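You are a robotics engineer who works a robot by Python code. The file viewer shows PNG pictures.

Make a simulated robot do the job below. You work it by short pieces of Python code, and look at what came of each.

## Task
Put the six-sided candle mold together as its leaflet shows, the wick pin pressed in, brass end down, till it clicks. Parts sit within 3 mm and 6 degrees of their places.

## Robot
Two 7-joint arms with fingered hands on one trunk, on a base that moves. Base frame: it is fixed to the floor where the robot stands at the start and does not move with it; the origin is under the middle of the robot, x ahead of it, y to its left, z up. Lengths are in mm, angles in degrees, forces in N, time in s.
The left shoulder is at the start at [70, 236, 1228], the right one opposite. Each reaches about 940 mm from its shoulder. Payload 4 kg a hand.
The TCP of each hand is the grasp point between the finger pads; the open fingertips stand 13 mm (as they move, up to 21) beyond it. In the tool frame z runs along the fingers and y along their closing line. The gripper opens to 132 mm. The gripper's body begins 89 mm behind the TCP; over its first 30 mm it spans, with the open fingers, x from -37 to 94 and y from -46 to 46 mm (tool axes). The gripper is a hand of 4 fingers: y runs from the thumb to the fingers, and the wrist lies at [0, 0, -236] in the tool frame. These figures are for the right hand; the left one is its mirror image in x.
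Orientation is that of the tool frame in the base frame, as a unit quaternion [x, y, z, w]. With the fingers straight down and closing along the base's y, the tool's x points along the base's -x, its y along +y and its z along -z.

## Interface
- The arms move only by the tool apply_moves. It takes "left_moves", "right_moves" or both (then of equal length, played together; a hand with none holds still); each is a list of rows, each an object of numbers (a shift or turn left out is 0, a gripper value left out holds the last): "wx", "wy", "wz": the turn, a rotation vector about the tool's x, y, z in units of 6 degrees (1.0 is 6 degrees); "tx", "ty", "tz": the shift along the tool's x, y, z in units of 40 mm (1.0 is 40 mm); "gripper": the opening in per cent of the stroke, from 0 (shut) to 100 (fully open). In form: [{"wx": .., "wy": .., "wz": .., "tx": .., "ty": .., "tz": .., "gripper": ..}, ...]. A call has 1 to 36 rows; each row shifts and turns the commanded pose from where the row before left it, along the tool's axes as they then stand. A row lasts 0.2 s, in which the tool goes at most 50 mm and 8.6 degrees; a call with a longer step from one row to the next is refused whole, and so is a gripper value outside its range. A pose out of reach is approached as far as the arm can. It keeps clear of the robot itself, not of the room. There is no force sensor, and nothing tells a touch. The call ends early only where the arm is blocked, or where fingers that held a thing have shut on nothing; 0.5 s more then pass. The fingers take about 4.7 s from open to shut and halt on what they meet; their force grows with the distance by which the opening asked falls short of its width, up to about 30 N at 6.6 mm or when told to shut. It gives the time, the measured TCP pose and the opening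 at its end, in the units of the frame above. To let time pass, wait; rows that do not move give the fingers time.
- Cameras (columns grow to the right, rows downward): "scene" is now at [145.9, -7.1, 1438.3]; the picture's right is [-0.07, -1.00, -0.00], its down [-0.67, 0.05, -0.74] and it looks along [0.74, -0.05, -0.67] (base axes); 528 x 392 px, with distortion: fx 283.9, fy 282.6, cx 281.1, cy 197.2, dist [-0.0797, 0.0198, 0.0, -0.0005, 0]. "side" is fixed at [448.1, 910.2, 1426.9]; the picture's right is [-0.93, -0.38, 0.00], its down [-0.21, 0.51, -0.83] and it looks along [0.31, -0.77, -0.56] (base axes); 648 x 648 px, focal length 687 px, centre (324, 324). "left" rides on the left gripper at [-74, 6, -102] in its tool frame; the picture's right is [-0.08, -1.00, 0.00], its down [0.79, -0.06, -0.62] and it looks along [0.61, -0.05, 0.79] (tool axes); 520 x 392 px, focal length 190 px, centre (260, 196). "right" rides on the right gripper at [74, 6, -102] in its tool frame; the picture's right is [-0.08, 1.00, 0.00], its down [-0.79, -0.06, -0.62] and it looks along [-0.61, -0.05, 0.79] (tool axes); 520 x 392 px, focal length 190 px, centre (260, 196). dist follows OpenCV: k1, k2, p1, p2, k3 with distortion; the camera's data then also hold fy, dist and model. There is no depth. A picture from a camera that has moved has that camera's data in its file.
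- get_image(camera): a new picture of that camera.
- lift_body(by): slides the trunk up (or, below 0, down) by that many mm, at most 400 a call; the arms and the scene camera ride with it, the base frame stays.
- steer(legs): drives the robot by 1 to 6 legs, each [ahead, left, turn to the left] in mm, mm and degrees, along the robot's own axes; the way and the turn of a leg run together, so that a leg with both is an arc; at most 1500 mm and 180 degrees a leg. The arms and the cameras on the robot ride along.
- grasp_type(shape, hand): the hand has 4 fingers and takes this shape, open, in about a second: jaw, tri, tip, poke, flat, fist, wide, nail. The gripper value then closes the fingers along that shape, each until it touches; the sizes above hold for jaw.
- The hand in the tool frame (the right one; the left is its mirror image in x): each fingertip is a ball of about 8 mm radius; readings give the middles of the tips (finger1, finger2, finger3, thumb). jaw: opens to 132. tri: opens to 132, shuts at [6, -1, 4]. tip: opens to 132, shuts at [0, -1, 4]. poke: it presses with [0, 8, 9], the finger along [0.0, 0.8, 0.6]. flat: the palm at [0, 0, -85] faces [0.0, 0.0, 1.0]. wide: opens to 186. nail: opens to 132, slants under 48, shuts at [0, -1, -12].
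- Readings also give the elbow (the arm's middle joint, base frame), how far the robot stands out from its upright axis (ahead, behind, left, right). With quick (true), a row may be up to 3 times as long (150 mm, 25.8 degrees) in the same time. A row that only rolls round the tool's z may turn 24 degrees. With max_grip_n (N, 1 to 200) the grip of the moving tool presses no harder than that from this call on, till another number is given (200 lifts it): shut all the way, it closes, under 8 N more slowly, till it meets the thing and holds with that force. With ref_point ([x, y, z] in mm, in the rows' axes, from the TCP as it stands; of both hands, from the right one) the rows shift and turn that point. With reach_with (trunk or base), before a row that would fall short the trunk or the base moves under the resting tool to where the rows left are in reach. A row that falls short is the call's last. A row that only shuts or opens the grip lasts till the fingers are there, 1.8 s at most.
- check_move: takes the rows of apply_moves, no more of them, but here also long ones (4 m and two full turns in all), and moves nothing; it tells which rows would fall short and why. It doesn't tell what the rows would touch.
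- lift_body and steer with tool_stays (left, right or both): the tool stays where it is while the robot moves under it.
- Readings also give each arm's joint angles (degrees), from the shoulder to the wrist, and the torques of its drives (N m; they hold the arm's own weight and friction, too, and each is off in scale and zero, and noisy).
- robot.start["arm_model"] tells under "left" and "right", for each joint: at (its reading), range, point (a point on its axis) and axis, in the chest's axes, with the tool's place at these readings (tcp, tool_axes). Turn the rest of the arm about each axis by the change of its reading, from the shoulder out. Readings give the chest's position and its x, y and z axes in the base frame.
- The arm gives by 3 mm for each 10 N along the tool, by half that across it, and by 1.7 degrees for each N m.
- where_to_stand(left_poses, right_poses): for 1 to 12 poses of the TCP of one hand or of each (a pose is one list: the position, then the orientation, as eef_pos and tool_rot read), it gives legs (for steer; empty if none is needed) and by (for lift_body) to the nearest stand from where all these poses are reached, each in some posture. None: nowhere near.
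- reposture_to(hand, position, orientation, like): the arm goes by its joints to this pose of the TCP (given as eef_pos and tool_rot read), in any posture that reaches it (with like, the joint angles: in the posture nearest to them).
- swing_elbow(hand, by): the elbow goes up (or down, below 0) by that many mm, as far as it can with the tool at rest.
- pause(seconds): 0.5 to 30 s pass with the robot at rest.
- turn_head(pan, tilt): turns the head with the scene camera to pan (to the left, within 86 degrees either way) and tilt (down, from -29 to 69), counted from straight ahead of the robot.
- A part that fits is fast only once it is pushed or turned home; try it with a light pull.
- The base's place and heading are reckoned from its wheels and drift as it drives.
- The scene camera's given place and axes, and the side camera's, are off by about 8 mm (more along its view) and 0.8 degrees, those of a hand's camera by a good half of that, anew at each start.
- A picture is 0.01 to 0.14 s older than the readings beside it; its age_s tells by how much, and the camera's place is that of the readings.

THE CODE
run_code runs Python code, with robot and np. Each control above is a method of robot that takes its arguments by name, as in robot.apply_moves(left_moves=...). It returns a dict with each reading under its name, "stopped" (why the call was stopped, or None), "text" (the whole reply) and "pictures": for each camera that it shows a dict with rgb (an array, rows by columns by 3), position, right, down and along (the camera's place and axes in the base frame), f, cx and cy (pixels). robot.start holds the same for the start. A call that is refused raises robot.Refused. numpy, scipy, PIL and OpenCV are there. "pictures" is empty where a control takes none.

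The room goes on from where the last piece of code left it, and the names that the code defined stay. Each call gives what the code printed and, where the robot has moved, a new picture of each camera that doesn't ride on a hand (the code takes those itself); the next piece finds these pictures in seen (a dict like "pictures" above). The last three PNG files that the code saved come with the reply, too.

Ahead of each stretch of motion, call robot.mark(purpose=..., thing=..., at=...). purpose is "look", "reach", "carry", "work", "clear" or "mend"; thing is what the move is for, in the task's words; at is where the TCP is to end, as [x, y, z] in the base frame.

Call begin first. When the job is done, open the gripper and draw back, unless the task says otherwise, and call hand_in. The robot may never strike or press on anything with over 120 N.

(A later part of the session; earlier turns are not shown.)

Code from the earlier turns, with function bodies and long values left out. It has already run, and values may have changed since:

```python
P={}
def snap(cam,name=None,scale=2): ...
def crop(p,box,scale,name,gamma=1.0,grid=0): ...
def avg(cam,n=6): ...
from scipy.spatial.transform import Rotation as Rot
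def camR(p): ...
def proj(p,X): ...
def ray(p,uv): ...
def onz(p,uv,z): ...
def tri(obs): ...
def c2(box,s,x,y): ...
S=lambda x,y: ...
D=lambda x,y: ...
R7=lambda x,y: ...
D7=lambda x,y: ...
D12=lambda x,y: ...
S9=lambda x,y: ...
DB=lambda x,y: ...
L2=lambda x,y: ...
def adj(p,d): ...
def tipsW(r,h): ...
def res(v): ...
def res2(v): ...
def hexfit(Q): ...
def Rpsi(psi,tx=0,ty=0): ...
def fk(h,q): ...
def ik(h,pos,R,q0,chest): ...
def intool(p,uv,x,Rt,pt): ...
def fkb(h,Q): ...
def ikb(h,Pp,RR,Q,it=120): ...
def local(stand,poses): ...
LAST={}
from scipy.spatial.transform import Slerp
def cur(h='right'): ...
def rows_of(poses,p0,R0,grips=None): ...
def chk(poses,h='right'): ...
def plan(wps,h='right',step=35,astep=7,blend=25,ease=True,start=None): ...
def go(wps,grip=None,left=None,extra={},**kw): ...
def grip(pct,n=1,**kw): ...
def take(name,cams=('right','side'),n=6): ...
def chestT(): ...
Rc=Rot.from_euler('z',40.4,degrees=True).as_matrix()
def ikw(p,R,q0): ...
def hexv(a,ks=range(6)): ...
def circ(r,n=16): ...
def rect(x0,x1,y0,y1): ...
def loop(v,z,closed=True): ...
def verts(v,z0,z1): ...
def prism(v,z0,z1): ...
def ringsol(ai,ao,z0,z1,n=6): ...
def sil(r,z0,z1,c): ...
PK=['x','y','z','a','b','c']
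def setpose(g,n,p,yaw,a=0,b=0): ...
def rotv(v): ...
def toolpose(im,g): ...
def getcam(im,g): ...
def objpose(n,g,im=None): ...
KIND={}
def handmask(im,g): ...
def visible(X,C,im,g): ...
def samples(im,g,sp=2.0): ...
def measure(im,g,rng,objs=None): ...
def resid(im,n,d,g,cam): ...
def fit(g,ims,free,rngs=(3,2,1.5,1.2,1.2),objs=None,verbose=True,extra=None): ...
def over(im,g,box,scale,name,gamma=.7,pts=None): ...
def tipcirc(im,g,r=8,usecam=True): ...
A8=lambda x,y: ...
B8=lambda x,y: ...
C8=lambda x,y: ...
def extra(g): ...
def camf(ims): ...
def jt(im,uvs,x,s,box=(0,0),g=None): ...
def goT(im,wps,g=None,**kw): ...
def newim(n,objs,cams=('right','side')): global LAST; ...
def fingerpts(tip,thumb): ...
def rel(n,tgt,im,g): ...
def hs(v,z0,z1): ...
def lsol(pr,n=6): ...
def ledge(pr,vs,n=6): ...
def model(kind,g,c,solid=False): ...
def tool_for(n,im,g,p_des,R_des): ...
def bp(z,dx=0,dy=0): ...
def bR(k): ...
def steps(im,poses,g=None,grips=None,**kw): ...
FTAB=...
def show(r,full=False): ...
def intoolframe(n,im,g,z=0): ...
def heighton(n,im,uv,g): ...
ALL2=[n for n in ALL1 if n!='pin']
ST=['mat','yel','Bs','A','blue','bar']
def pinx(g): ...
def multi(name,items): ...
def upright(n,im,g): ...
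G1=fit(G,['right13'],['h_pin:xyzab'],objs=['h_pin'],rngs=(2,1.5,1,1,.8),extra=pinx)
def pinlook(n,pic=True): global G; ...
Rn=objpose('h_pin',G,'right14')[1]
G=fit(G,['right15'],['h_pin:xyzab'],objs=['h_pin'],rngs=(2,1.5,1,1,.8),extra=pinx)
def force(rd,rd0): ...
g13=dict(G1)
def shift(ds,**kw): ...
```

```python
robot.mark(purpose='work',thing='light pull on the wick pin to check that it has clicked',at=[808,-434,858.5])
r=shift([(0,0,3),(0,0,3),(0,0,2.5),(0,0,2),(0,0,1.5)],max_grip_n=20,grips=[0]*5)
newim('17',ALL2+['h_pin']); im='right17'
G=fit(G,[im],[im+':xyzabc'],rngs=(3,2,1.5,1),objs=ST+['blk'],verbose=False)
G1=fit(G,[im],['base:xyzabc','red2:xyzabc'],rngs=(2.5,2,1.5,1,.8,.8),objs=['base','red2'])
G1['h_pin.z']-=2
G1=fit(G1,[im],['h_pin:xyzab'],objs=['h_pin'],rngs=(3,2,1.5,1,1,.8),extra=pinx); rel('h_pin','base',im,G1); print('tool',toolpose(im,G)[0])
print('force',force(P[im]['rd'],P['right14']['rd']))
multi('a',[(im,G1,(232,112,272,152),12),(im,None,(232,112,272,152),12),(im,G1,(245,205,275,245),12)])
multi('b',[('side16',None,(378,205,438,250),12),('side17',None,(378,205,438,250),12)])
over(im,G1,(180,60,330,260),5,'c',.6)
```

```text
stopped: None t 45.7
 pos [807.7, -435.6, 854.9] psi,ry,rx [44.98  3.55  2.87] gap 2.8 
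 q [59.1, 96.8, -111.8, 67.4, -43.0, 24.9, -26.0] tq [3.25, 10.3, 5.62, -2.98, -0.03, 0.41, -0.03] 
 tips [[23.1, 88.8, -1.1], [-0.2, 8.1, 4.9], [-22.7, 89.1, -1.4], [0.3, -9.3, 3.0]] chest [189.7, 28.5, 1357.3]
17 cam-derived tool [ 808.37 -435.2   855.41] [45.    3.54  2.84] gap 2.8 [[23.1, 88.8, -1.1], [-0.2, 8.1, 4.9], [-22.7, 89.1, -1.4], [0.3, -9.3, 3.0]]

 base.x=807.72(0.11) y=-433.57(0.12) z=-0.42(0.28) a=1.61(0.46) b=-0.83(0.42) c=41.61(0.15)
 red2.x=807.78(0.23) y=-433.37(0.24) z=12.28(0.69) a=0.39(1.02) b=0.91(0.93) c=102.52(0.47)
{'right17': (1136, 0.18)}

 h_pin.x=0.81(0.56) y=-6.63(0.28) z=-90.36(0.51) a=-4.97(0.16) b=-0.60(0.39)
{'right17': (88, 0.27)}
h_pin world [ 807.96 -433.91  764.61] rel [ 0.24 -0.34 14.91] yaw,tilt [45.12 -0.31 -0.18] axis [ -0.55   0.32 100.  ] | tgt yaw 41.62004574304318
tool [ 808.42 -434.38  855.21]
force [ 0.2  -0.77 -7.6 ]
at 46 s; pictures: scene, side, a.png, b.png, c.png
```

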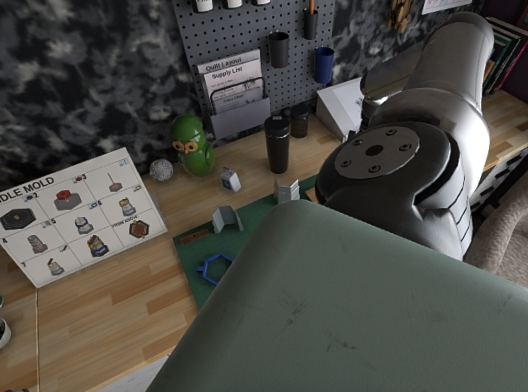

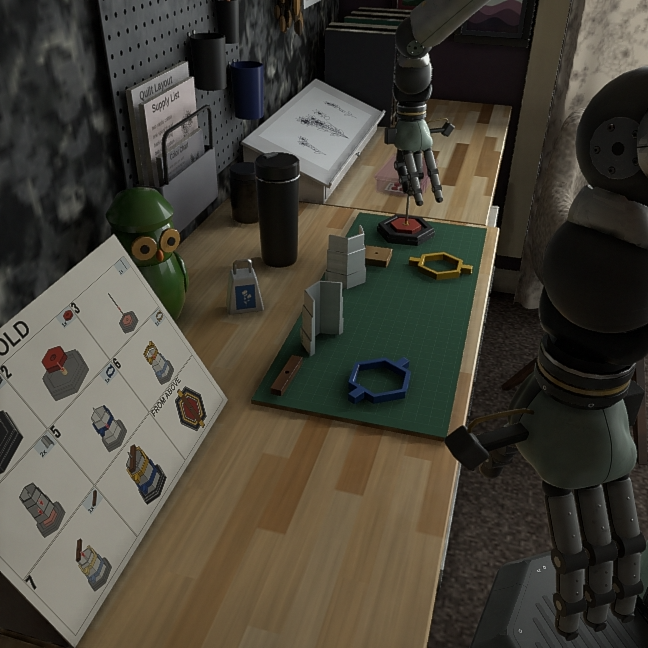

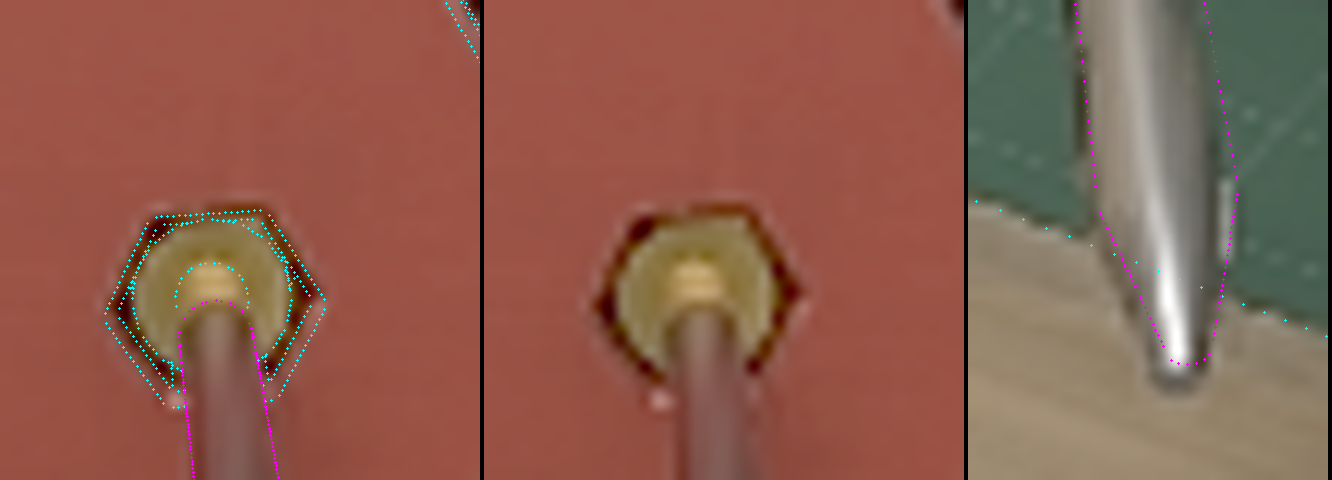

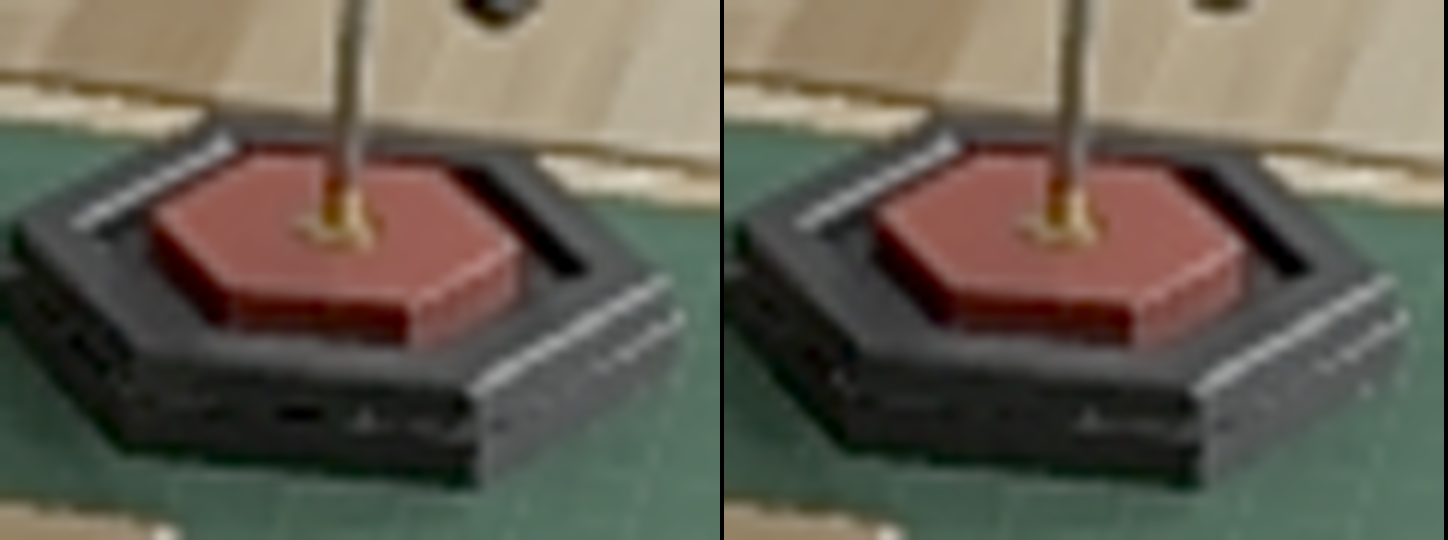

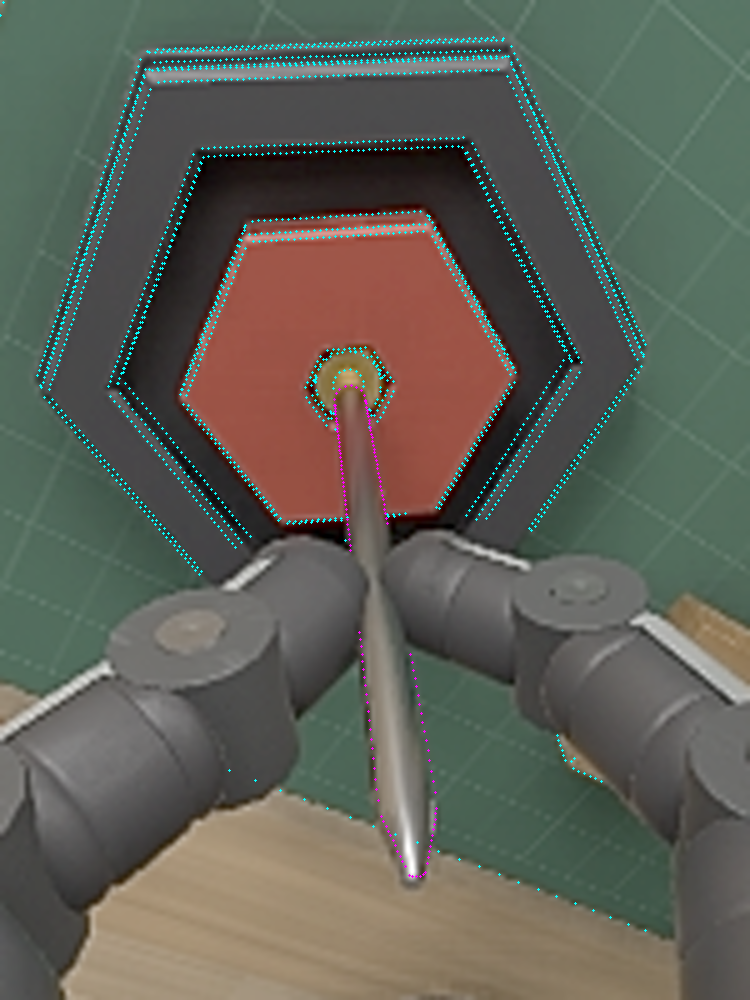

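```python
KIND['pin2']='pin'; setpose(G,'pin2',(G['base.x'],G['base.y'],14.9),0)
ALL3=ALL2+['pin2']
print(jt('right12',[(633,524)],9,6,(190,90)),jt('right12',[(165,578)],10.5,6,(190,90)),jt('right12',[(68,610),(268,560)],10.5,6,(190,90)))
crop(P['right12'],(110,140,440,340),4,'a',.6,20)
def Rshell(nrm,tilt,roll=4.7):
    # tool y (to the fingers) along the wall's outward normal; tilt>0 leans the wrist to the camera's side
    return Rpsi(nrm-90)*rotv([0,-tilt,0])*rotv([-roll,0,0])
PIN_T=np.array([0,0,4.1])
for tilt in (35,40,45,50,55):
    out=[]
    for op in (0,3.5,6.5):
        R=Rshell(0,tilt); f=fingerpts([0,-9.3-op,3.2],True); pts=np.concatenate([np.linspace(f[k],f[k+1],20) for k in range(3)])
        W=R.apply(pts-PIN_T)+[32.1,0,-8]; d=np.hypot(np.hypot(W[:,0],W[:,1]),np.maximum(W[:,2]-30,0))-3-np.repeat([9.5,10,11],20); out.append(d.min())
    print(tilt,np.array(out))
print(Rshell(0,45).apply([0,np.cos(.082),np.sin(.082)]),Rshell(0,45).apply([74,6,-102]))
def shellpose(c,nrm,tilt,zb,depth=8):
    R=Rshell(nrm,tilt); a=np.radians(nrm); return np.array([c[0]+32.1*np.cos(a),c[1]+32.1*np.sin(a),G['zm']+zb+104.5-depth])-R.apply(PIN_T),R
q0=np.array(LAST['right_joint angles']); bc=(G['base.x'],G['base.y'])
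for nm,c,nrm,zb in [('B',(G['Bs.x'],G['Bs.y']),G['Bs.c'],0),('A',(G['A.x'],G['A.y']),G['A.c'],0)]+[('P',bc,G['base.c']+60*k,12) for k in range(-2,4)]:
    for tilt in (45,-45):
        p,R=shellpose(c,nrm,tilt,zb); best=None
        for j7 in (-120,0,120):
            q,m,el=ikw(p,R,np.r_[q0[:6],j7])
            if best is None or m>best[1]: best=(q,m,el)
        print(nm,round(nrm),tilt,best[0].round(0),round(best[1]),best[2].round(0))
```

```text
[[  9.    25.14 -10.82]] [[ 10.5  -19.43 -16.18]] [[ 10.5  -27.76 -20.15]
 [ 10.5   -9.84 -14.48]]
35 [ 0.47 -0.49 -1.66]
40 [ 1.64  0.56 -0.81]
45 [ 2.64  1.44 -0.3 ]
50 [3.49 2.11 0.1 ]
55 [4.16 2.51 0.41]
[1. 0. 0.] [ -2.38 124.56  19.9 ]
B 150 45 [ 24.  92. -98.  86.  27.  23. -12.] 49 [ 622. -367. 1338.]
B 150 -45 [  70.   26. -147.   27.  -82.   54.  -22.] -126 [ 705.  -21. 1225.]
A -14 45 [  74.    2. -147.   28.  -83.   50.  164.] -184 [ 638.  112. 1237.]
A -14 -45 [ 29.  82. -80.  98.   2.   4. 152.] 46 [ 646. -335. 1289.]
P -78 45 [  43.   56. -147.    2.   -1.   96. -127.] -189 [ 678. -241. 1210.]
P -78 -45 [ -10.   92. -100.   80.   55.  -17. -147.] 29 [ 613. -375. 1342.]
P -18 45 [  66.   70. -119.   57.  -73.  -13.  142.] 11 [ 693. -267. 1285.]
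P -18 -45 [-33.  69. -17.  26. -10.  75. 128.] 24 [ 567. -379. 1231.]
P 42 45 [ 32.  97. -99. 102. -16. -50.  84.] 42 [ 611. -377. 1365.]
P 42 -45 [ 19.  68. -99.   9.  -0. 101. 100.] -55 [ 634. -322. 1229.]
P 102 45 [  -5.   93. -103.   85.   59.  -11.   28.] 25 [ 613. -375. 1346.]
P 102 -45 [  48.   58. -147.   11.    1.   97.   58.] -93 [ 666. -234. 1183.]
P 162 45 [ 112.  110. -147.   45.  -22.   74.  -64.] -194 [ 546. -412. 1295.]
P 162 -45 [  71.   71. -127.   64.  -77.   -4.  -31.] 7 [ 694. -269. 1295.]
P 222 45 [  18.   73. -108.   18.    2.   97.  -83.] -53 [ 621. -321. 1205.]
P 222 -45 [ 30.  97. -98. 102. -29. -50. -85.] 42 [ 611. -377. 1367.]
at 46 s; pictures: a.png
```

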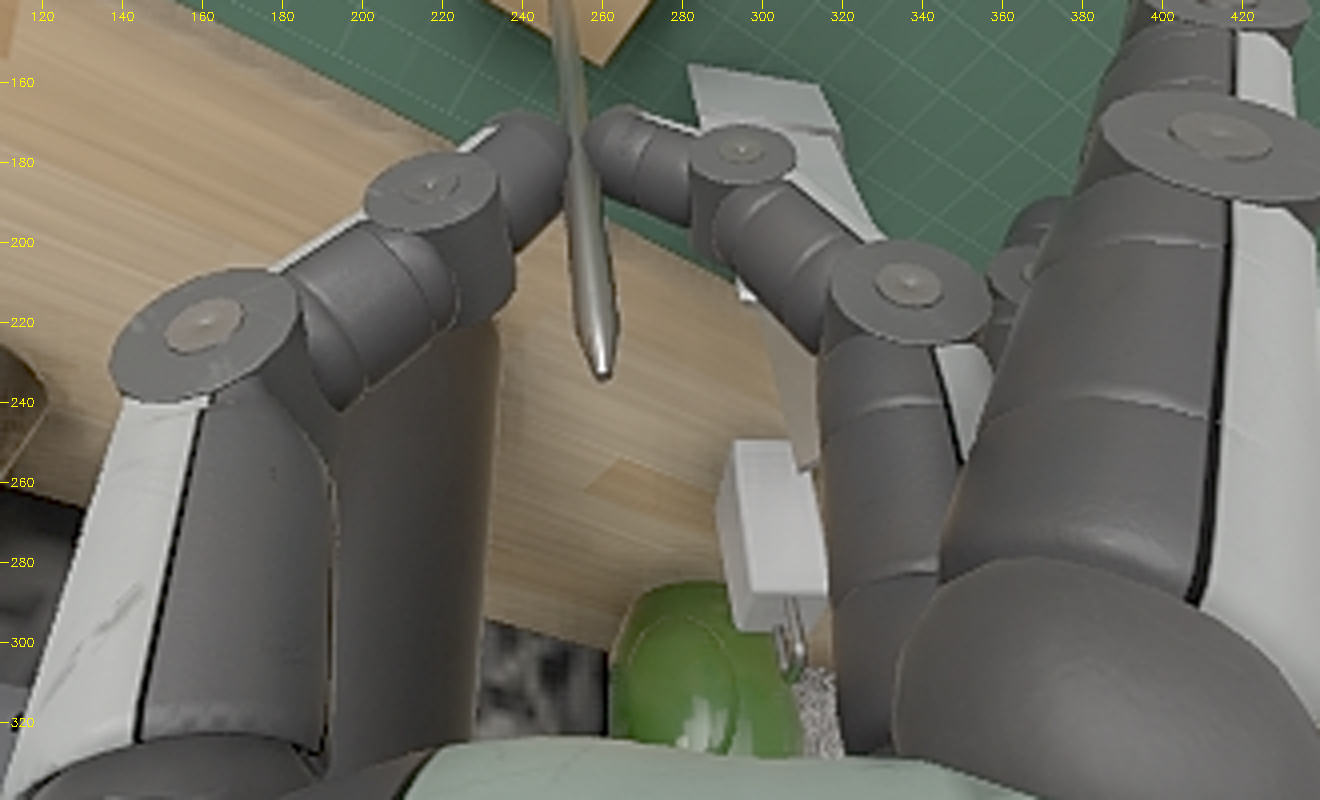

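```python
FTAB[0][0]=(8,24.8,-10.7,42,-39); FTAB[1][0]=(9.3,19.4,-16,43,-41)
TIPS={'tip_open':[[23,102,-11],[0,18,5],[-23,102,-11],[0,-19.5,3.6]],'tip_shut':[[23,85,0],[0,8.3,5],[-23,85,0],[0,-9.3,3.2]]}
def handsph(tips):
    C=[];Rr=[];L=[]
    for i,tip in enumerate(tips):
        f=fingerpts(tip,i==3)
        for k,r in enumerate((9.4,10,11) if i==3 else (8,8.7,10)): C+=list(np.linspace(f[k],f[k+1],7)); Rr+=[r]*7; L+=['f%d.%d'%(i+1,k)]*7
    for x in(-25,0,25):
        for y in(-30,0,30): C.append([x,y,-101]); Rr.append(16); L.append('palm')
    for z in(-135,-170,-205,-240): C.append([0,0,z]); Rr.append(48); L.append('wrist')
    C+=[[80,6,-110],[-50,0,-122]]; Rr+=[23,20]; L+=['cam','box']
    return np.array(C,float),np.array(Rr),L
CYL={'thermos':(1016,-224,42,962),'bell':(986,-22,42,850),'owl':(1085,85,65,960),'cup':(1095,-375,42,880)}
def clearance(poses,tips,objs,held=None,g=None,skip=()):
    g=g or G; C,Rr,L=handsph(tips)
    if held:
        v=[g[held+'.'+k] for k in PK]; Rh=rotv([v[3],v[4],0])*rotv([0,0,v[5]]); E=model(KIND[held],g,np.array([100,0,100.]))
        X=np.concatenate([E[:,0]+(E[:,1]-E[:,0])*t for t in np.linspace(0,1,7)]); X=Rot.from_quat([0,1,0,0]).inv().apply(Rh.apply(X)+v[:3])
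        C=np.r_[C,X]; Rr=np.r_[Rr,np.zeros(len(X))]; L=L+['held']*len(X)
    best={}; dense=[]
    for i in range(len(poses)):
        if i:
            sl=Slerp([0,1],Rot.concatenate([poses[i-1][1],poses[i][1]])); dense+=[(i-1+u,poses[i-1][0]*(1-u)+poses[i][0]*u,sl(u)) for u in(.25,.5,.75)]
        dense.append((i,*poses[i]))
    for i,p,R in dense:
        W=R.apply(C)+p; ds={'mat':W[:,2]-g['zm']-Rr}
        for n in objs:
            if n=='mat': continue
            q,Q=objpose(n,g); x=Q.inv().apply(W-q); ds[n]=np.min([(x@N.T-D).max(1) for N,D in model(KIND[n],g,None,True)],0)-Rr
            if KIND[n]=='pin': ds[n]=np.hypot(np.hypot(x[:,0],x[:,1]),np.maximum(x[:,2]-132.5,0))-3-Rr
        for n,(x,y,r,h) in CYL.items(): ds[n]=np.hypot(np.maximum(np.hypot(W[:,0]-x,W[:,1]-y)-r,0),np.maximum(W[:,2]-h,0))-Rr
        for n,d in ds.items():
            j=d.argmin()
            if n not in best or d[j]<best[n][0]: best[n]=(round(float(d[j]),1),L[j],i)
    print(len(poses),'rows;',{n:v for n,v in best.items() if v[0]<40})
TILT=43
def pathto(im,wps,**kw): return plan(wps,start=toolpose(im,G),**kw)
t,R=toolpose('right17',G)
pB,RB=shellpose((G['Bs.x'],G['Bs.y']),G['Bs.c'],TILT,0,10)
pP,RP=shellpose(bc,G['base.c']+60,TILT,G['B_f'],10)
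path=pathto('right17',[(t+R.apply([3,0,0])+[0,0,72],R),(pB+[-6,-25,62],RB),(pB+[0,0,30],RB)],step=32,blend=20)
clearance(path,TIPS['tip_open'],ALL3)
clearance([(pB+[0,0,30],RB),(pB,RB)],TIPS['tip_open'],ALL3)
def shellpose2(c,nrm,tilt,zb,depth=10):
    R=Rshell(nrm+180,tilt); a=np.radians(nrm); return np.array([c[0]+32.1*np.cos(a),c[1]+32.1*np.sin(a),G['zm']+zb+104.5-depth])-R.apply(PIN_T),R
pA,RA=shellpose2((G['A.x'],G['A.y']),G['A.c'],TILT,0); pQ,RQ=shellpose2(bc,G['base.c']+240,TILT,G['B_f'])
chk(path+[(pB,RB),(pB+[0,0,40],RB),(pP+[0,0,25],RP),(pP,RP),(pP+[0,0,60],RP),(pA+[0,0,40],RA),(pA,RA),(pA+[0,0,60],RA),(pQ+[-90,0,60],RQ),(pQ+[0,0,60],RQ),(pQ,RQ)])
```

```text
13 rows; {'Bs': (9.8, 'f4.0', 12), 'pin2': (6.6, 'f2.0', 0.75)}
2 rows; {'Bs': (5.7, 'f4.1', 1)}
every row is in reach
right fingertips at the last pose, as now bent (base frame): [[772.0, -383.0, 854.0], [812.0, -456.0, 860.0], [804.0, -376.0, 885.0], [815.0, -473.0, 860.0]]
at 46 s; pictures: scene, side
```

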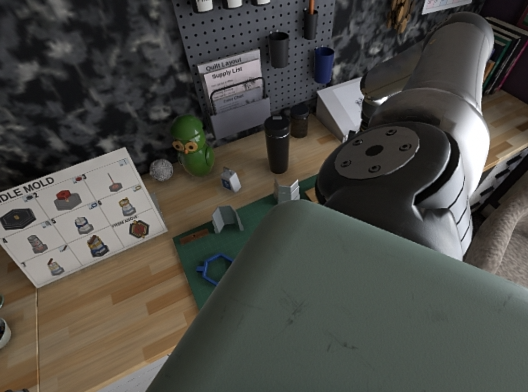

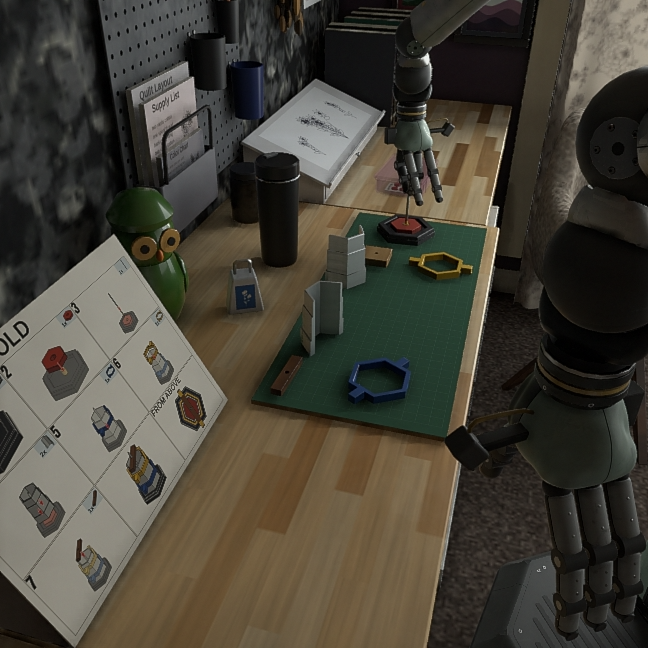

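```python
robot.mark(purpose='clear',thing='wick pin',at=[820,-420,928])
r=grip(16,1)
newim('18',ALL3); im='right18'
G=fit(G,[im],[im+':xyzabc'],rngs=(3,2,1.5,1),objs=ALL2,verbose=False)
G=fit(G,[im],[im+':xyzabc','base:xyc','red2:xyc'],rngs=(1.5,1,.8),objs=ALL2)
setpose(G,'pin2',(G['base.x'],G['base.y'],14.9),0)
over(im,G,(180,60,330,260),5,'c',.6)
assert LAST['right_finger_gap']>16
t,R=toolpose(im,G)
robot.mark(purpose='reach',thing='first shell half of the mold',at=list(map(float,pB)))
path=pathto(im,[(t+R.apply([-22,0,0])+[0,0,70],R),(pB+[-4,-18,60],RB),(pB+[0,0,28],RB)],step=32,blend=20)
clearance(path,TIPS['tip_open'],ALL3)
r=steps(im,path)
def loc(n,objs,fixed=None):
    global G
    newim(n,objs); im='right'+n
    G=fit(G,[im],[im+':xyzabc'],rngs=(4,3,2,1.5,1,.8),objs=fixed or [o for o in objs if not o.startswith('h_')]); return im
im=loc('19',ALL3)
over(im,G,(0,0,520,392),2.8,'a',.6)
print(toolpose(im,G)[0]-pB,np.degrees((toolpose(im,G)[1]*RB.inv()).as_rotvec()))
```

```text
stopped: None t 47.4
 pos [809.3, -432.7, 857.7] psi,ry,rx [44.88  3.4   2.82] gap 22.1 
 q [59.1, 96.9, -111.6, 67.3, -43.3, 25.0, -26.2] tq [2.08, 8.98, 4.84, -2.62, -0.16, 0.16, -0.07] 
 tips [[23.7, 102.5, -12.4], [0.2, 19.4, 4.7], [-23.1, 101.7, -10.7], [0.3, -20.9, 4.1]] chest [189.5, 30.4, 1358.2]
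18 cam-derived tool [ 809.12 -432.52  857.67] [44.94  3.44  2.85] gap 22.1 [[23.7, 102.5, -12.4], [0.2, 19.4, 4.7], [-23.1, 101.7, -10.7], [0.3, -20.9, 4.1]]

 right18.x=-0.35(0.22) y=-1.49(0.12) z=-0.08(0.15) a=-0.00(0.04) b=0.08(0.07) c=0.11(0.04)
 base.x=807.56(0.16) y=-434.02(0.12) c=41.72(0.16)
 red2.x=808.11(0.19) y=-433.25(0.15) c=102.46(0.48)
{'right18': (1989, 0.18)}
12 rows; {'Bs': (8.0, 'f4.0', 11), 'pin2': (7.4, 'f2.0', 0)}
stopped: None t 50.3
 pos [831.4, -181.5, 876.8] psi,ry,rx [ 67.2  -16.33  40.85] gap 22.1 
 q [87.6, 104.5, -140.7, 92.8, -0.7, 23.9, -26.1] tq [2.05, 0.42, 5.91, 0.1, 1.36, 0.31, -0.08] 
 tips [[23.7, 102.5, -12.4], [0.2, 19.4, 4.7], [-23.1, 102.9, -12.1], [0.3, -20.9, 4.1]] chest [189.9, 29.8, 1358.9]
19 cam-derived tool [ 831.55 -181.24  877.03] [ 67.18 -16.3   40.87] gap 22.1 [[23.7, 102.5, -12.4], [0.2, 19.4, 4.7], [-23.1, 102.9, -12.1], [0.3, -20.9, 4.1]]

 right19.x=0.53(0.12) y=0.49(0.11) z=0.56(0.11) a=0.09(0.03) b=0.03(0.06) c=0.06(0.03)
{'right19': (1196, 0.17)}
[ 0.5  -0.81 29.98] [ 0.27 -0.18 -0.31]
at 50 s; pictures: scene, side, c.png, a.png
```

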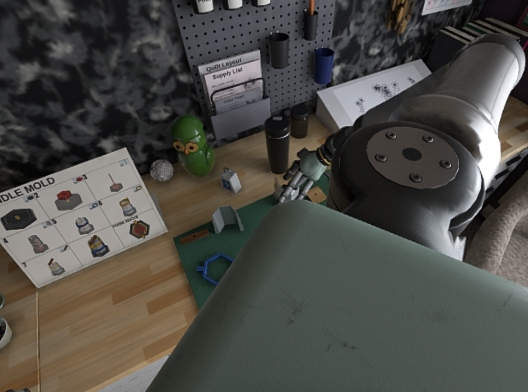

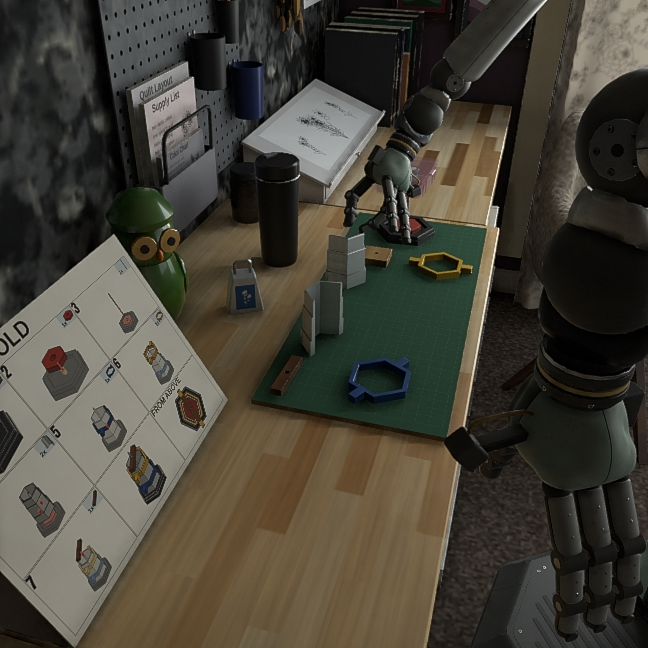

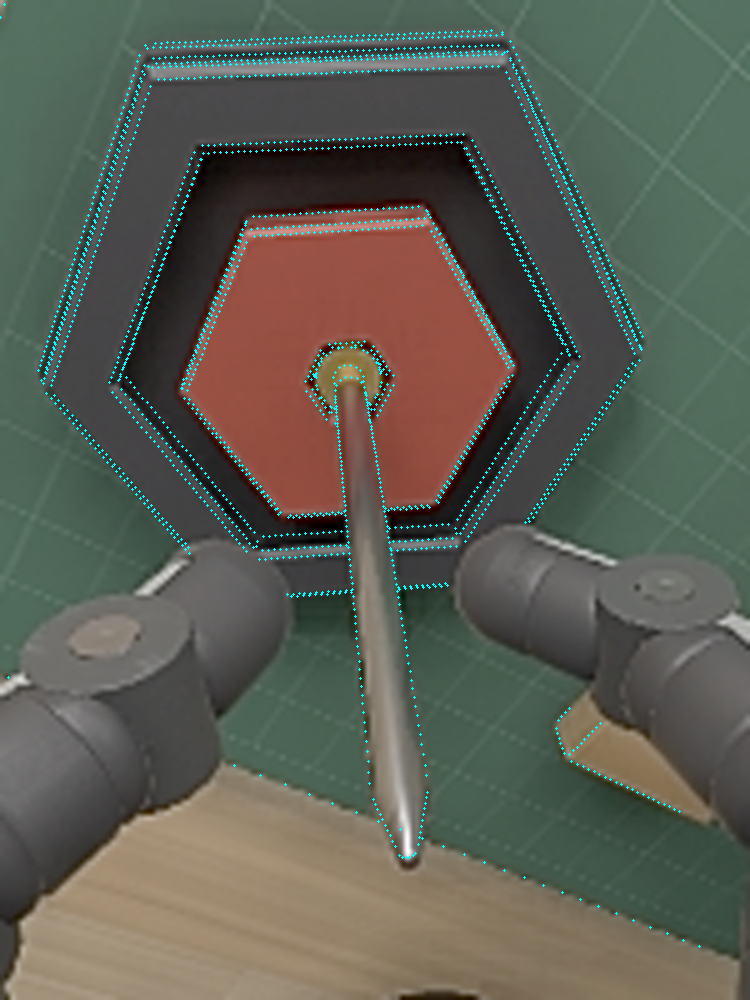

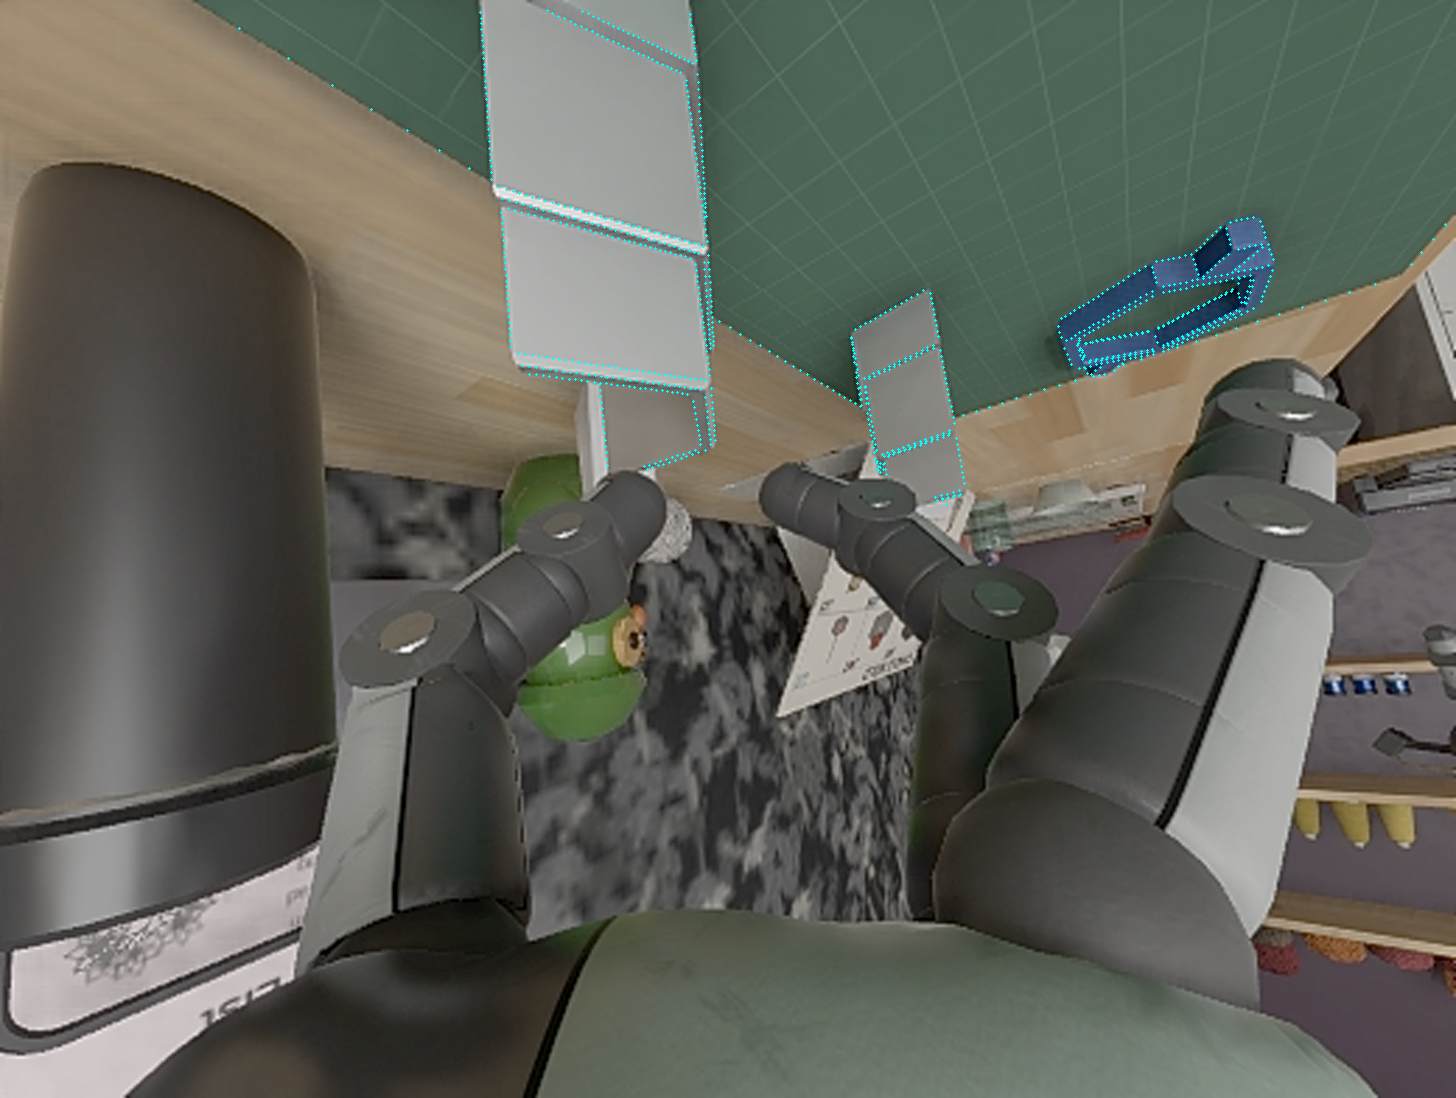

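```python
r=steps(im,pathto(im,[(pB,RB)],step=10))
im=loc('20',ALL3)
def perr(im,p,R,nrm):
    t,Q=toolpose(im,G); print('err normal,tangent,z',rotv([0,0,-nrm]).apply(t+Q.apply(PIN_T)-p-R.apply(PIN_T)),'rot',rotv([0,0,-nrm]).apply(np.degrees((Q*R.inv()).as_rotvec())))
perr(im,pB,RB,G['Bs.c'])
over(im,G,(100,0,400,240),4,'a',.6)
```

```text
stopped: None t 51.6
 pos [831.4, -179.5, 846.0] psi,ry,rx [ 67.42 -15.84  40.99] gap 22.1 
 q [77.8, 95.1, -144.5, 87.9, 16.1, 23.7, -17.4] tq [2.75, 2.76, 4.32, -0.69, 1.49, 0.24, -0.04] 
 tips [[23.7, 102.5, -12.4], [0.2, 19.4, 4.7], [-23.1, 102.9, -12.1], [0.3, -20.9, 4.1]] chest [190.0, 30.5, 1358.7]
20 cam-derived tool [ 831.5  -179.55  846.44] [ 67.44 -15.76  40.98] gap 22.1 [[23.7, 102.5, -12.4], [0.2, 19.4, 4.7], [-23.1, 102.9, -12.1], [0.3, -20.9, 4.1]]

 right20.x=0.24(0.09) y=0.36(0.09) z=0.75(0.08) a=0.03(0.03) b=0.01(0.06) c=0.07(0.03)
{'right20': (1058, 0.18)}
err normal,tangent,z [ 0.26 -0.73 -0.41] rot [-0.2  -0.17  0.23]
at 52 s; pictures: scene, side, a.png
```

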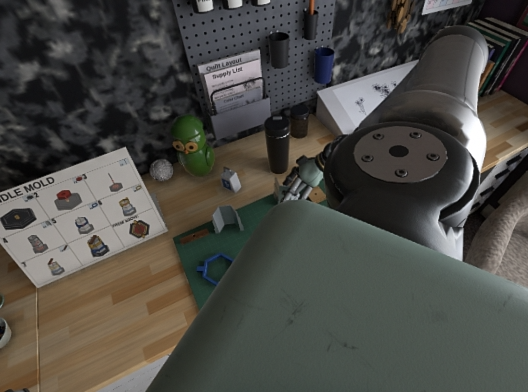

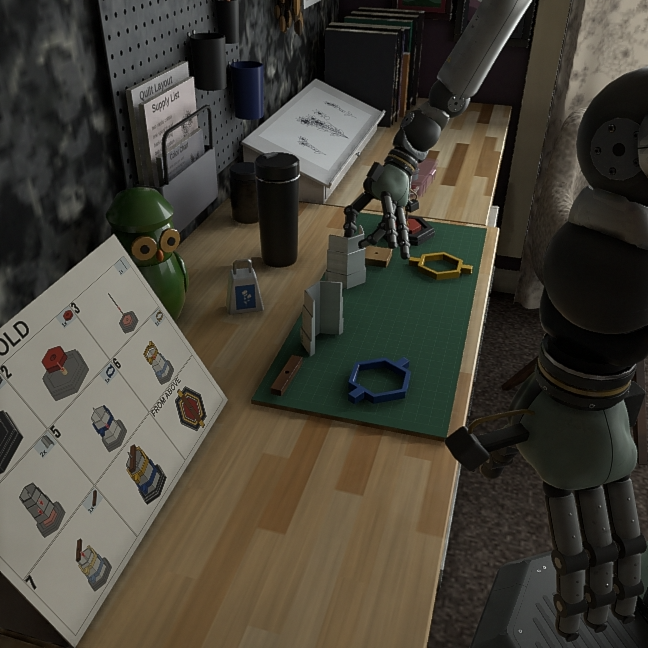

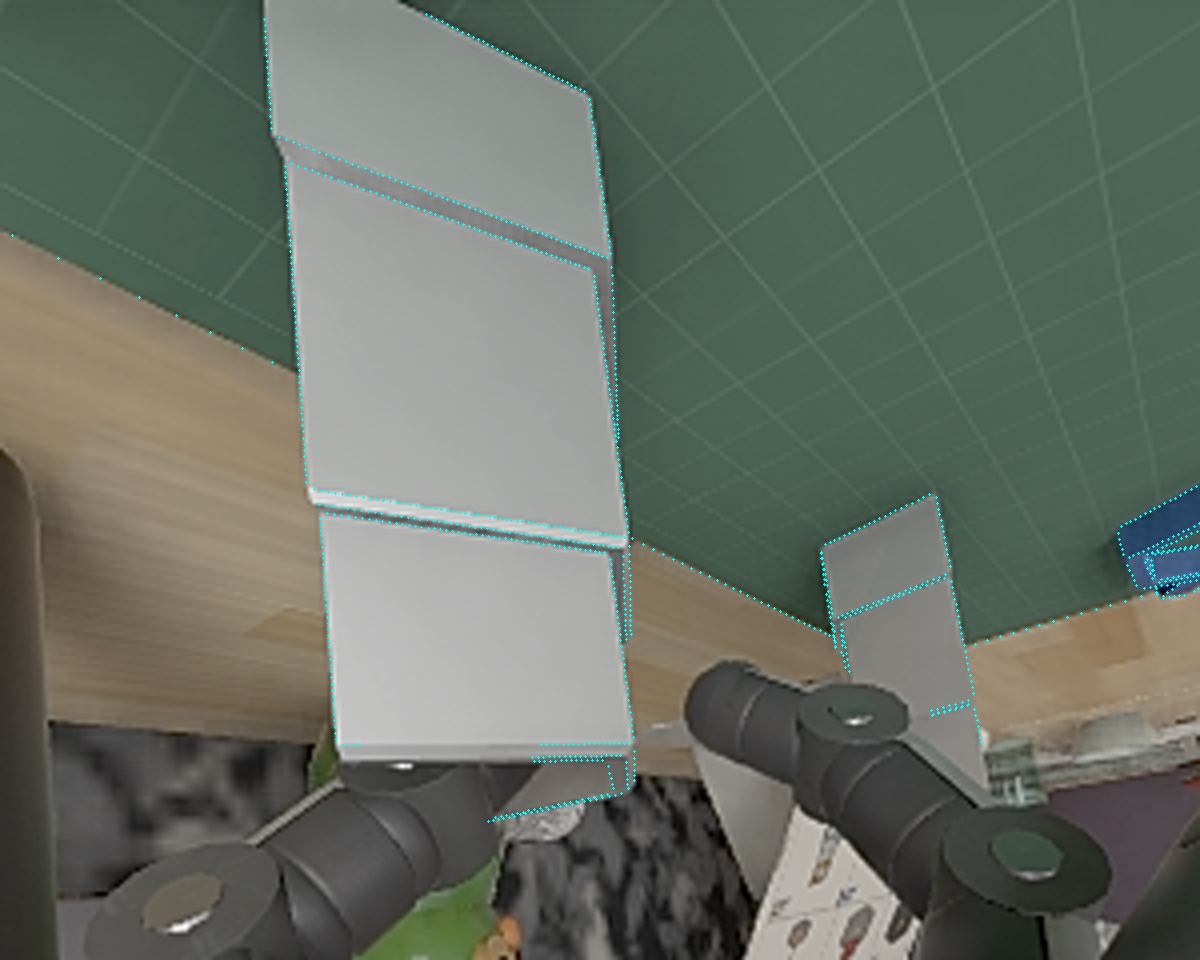

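```python
d=rotv([0,0,G['Bs.c']]).apply([-.2,.8,0])
r=shift([d,(0,0,0),(0,0,0)],grips=[0,0,0],max_grip_n=20)
def sethand(h,n,im,g):
    t,Rt=toolpose(im,g); Rh=Rt*Rot.from_quat([0,1,0,0]).inv(); p,R=objpose(n,g,im); x=Rh.inv().apply(p-t); Q=Rh.inv()*R
    a=Q.apply([0,0,1]); v=np.cross([0,0,1],a); v=v/(np.linalg.norm(v)+1e-12)*np.degrees(np.arccos(min(a[2],1))); c=np.degrees((rotv(v).inv()*Q).as_rotvec()[2])
    KIND[h]=KIND[n]; setpose(g,h,x,c,v[0],v[1])
ALL4=[n for n in ALL3 if n!='Bs']
sethand('h_B','Bs','right20',G)
im=loc('21',ALL4+['h_B'])
G=fit(G,[im],['h_B:xyzabc'],objs=['h_B'],rngs=(4,3,2,1.5,1,.8)); rel('h_B','Bs',im,G)
over(im,G,(100,0,400,240),4,'a',.6)
```

```text
stopped: None t 54.1
 pos [831.8, -180.4, 847.7] psi,ry,rx [ 67.42 -15.63  40.85] gap 0.0 
 q [77.8, 95.3, -144.3, 87.8, 16.0, 23.9, -17.5] tq [4.23, 2.67, 5.14, -0.74, 1.97, 0.51, -0.05] 
 tips [[22.6, 82.5, 2.3], [-0.4, 6.7, 5.6], [-23.3, 79.6, 2.8], [-0.1, -8.3, 3.2]] chest [190.2, 30.2, 1358.6]
21 cam-derived tool [ 831.59 -180.57  847.71] [ 67.45 -15.63  40.89] gap 0.0 [[22.6, 82.5, 2.3], [-0.4, 6.7, 5.6], [-23.3, 79.6, 2.8], [-0.1, -8.3, 3.2]]

 right21.x=0.08(0.28) y=-0.20(0.39) z=-0.20(0.27) a=0.05(0.07) b=0.01(0.07) c=-0.04(0.07)
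{'right21': (429, 0.19)}

 h_B.x=-63.85(0.12) y=-36.35(0.12) z=-68.69(0.21) a=-3.29(0.10) b=42.75(0.13) c=87.64(0.16)
{'right21': (530, 0.09)}
h_B world [ 858.9  -194.12  751.61] rel [-1.48 -0.48  1.49] yaw,tilt [149.41   0.4    0.66] axis [ 0.69 -1.15 99.99] | tgt yaw 149.54626434191903
at 54 s; pictures: scene, side, a.png
```

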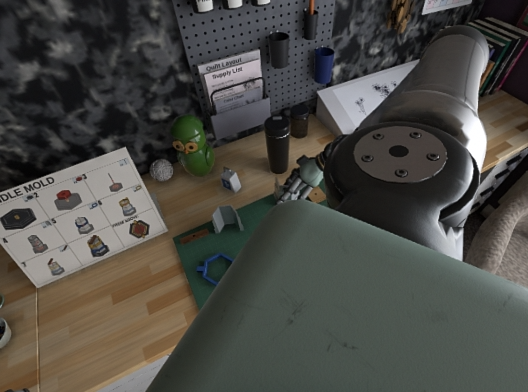

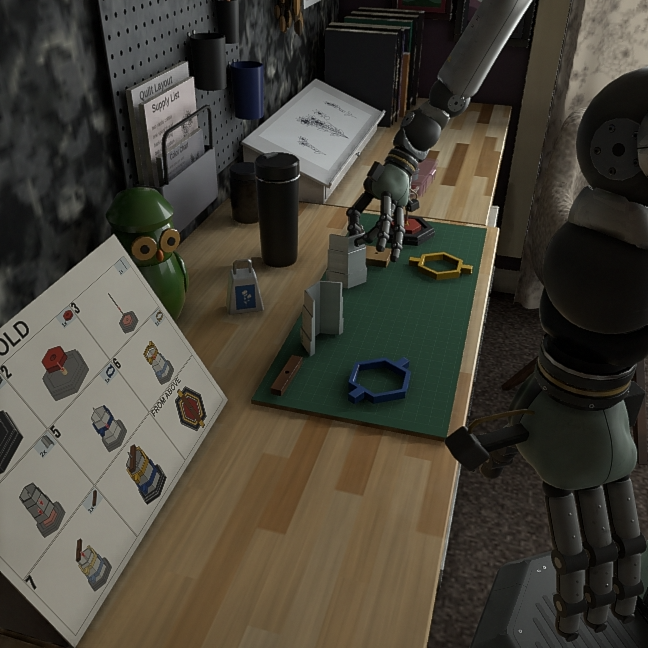

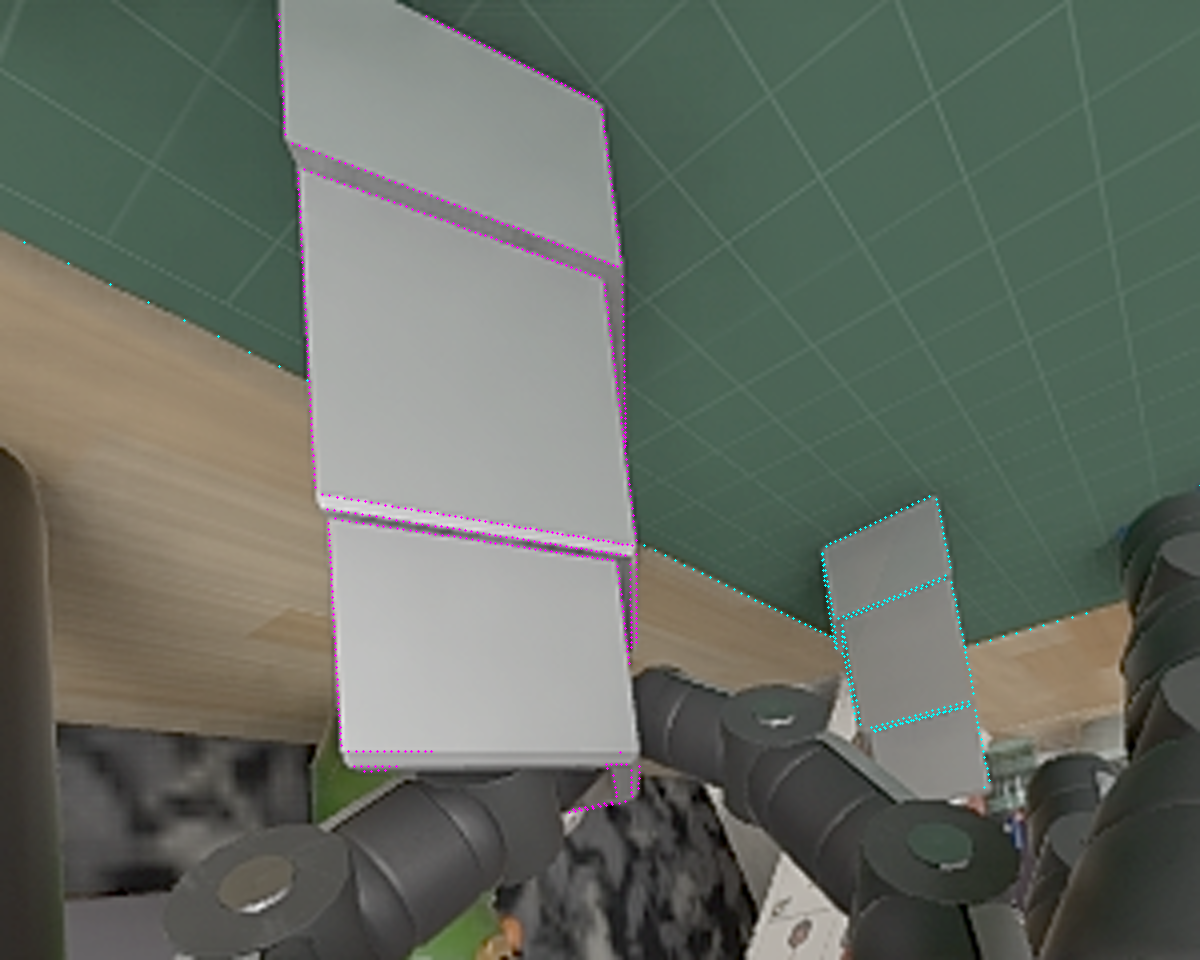

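```python
nB=rotv([0,0,G['base.c']+60]).apply([1,0,0])
t,R=toolpose(im,G)
p1,R1=tool_for('h_B',im,G,bp(31),bR(1))
robot.mark(purpose='carry',thing='first shell half into the groove of the base',at=list(map(float,p1-[0,0,19])))
path=pathto(im,[(t+[0,-4,36],R),(p1+45*nB+[0,0,8],R1),(p1,R1)],step=22,astep=6,blend=15)
clearance(path,LAST['right_fingertips'],ALL4,'h_B')
r=steps(im,path)
def held(n,objs,h,tgt='base',box=(100,0,400,240),sc_=4,rngs=(5,4,3,2,1.5,1,.8),nrm=None):
    global G
    im=loc(n,objs+[h]); G=fit(G,[im],[h+':xyzabc'],objs=[h],rngs=rngs); p,R=rel(h,tgt,im,G)
    if nrm is not None:
        Q=rotv([0,0,-nrm]); print('in (normal,tangent,z): offset',Q.apply(p-bp(0)),'lean deg',np.degrees(Q.apply(R.apply([0,0,1]))[:2]),'yaw',np.degrees((Q*R).as_rotvec()[2]))
    over(im,G,box,sc_,'a',.6); return im
im=held('22',ALL4,'h_B',nrm=G['base.c']+60)
over('side22',G,(360,150,460,255),9,'b',.6)
```

```text
14 rows; {'mat': (11.7, 'held', 0), 'yel': (24.5, 'held', 6.5), 'base': (10.8, 'held', 13), 'blk': (18.0, 'held', 1.5), 'red2': (7.7, 'held', 13), 'pin2': (2.3, 'f4.1', 13)}
stopped: None t 57.3
 pos [798.6, -402.5, 879.1] psi,ry,rx [ 20.22 -40.31  16.29] gap 0.0 
 q [77.8, 119.8, -145.7, 93.6, 19.5, 5.8, 1.8] tq [-4.97, 3.0, 5.41, -0.68, 2.17, 0.05, -0.1] 
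 tips [[22.4, 77.8, 3.9], [-0.4, 6.7, 5.6], [-22.9, 77.5, 4.2], [-0.1, -8.3, 3.2]] chest [190.0, 29.5, 1357.3]
22 cam-derived tool [ 798.7  -402.71  878.96] [ 20.21 -40.31  16.28] gap 0.0 [[22.4, 77.8, 3.9], [-0.4, 6.7, 5.6], [-22.9, 77.5, 4.2], [-0.1, -8.3, 3.2]]

 right22.x=0.52(0.18) y=0.52(0.14) z=-0.37(0.13) a=-0.03(0.05) b=-0.08(0.09) c=-0.04(0.06)
{'right22': (745, 0.22)}

 h_B.x=-64.23(0.13) y=-35.22(0.12) z=-69.16(0.22) a=-2.41(0.11) b=42.75(0.13) c=87.06(0.17)
{'right22': (518, 0.16)}
h_B world [ 807.38 -431.75  782.63] rel [-0.18  2.27 32.51] yaw,tilt [101.45  -0.02   0.57] axis [ -0.03  -0.99 100.  ] | tgt yaw 41.72307791228315
in (normal,tangent,z): offset [ 2.26 -0.28 32.51] lean deg [-0.55  0.13] yaw -0.27773296072782155
at 57 s; pictures: scene, side, a.png, b.png
```

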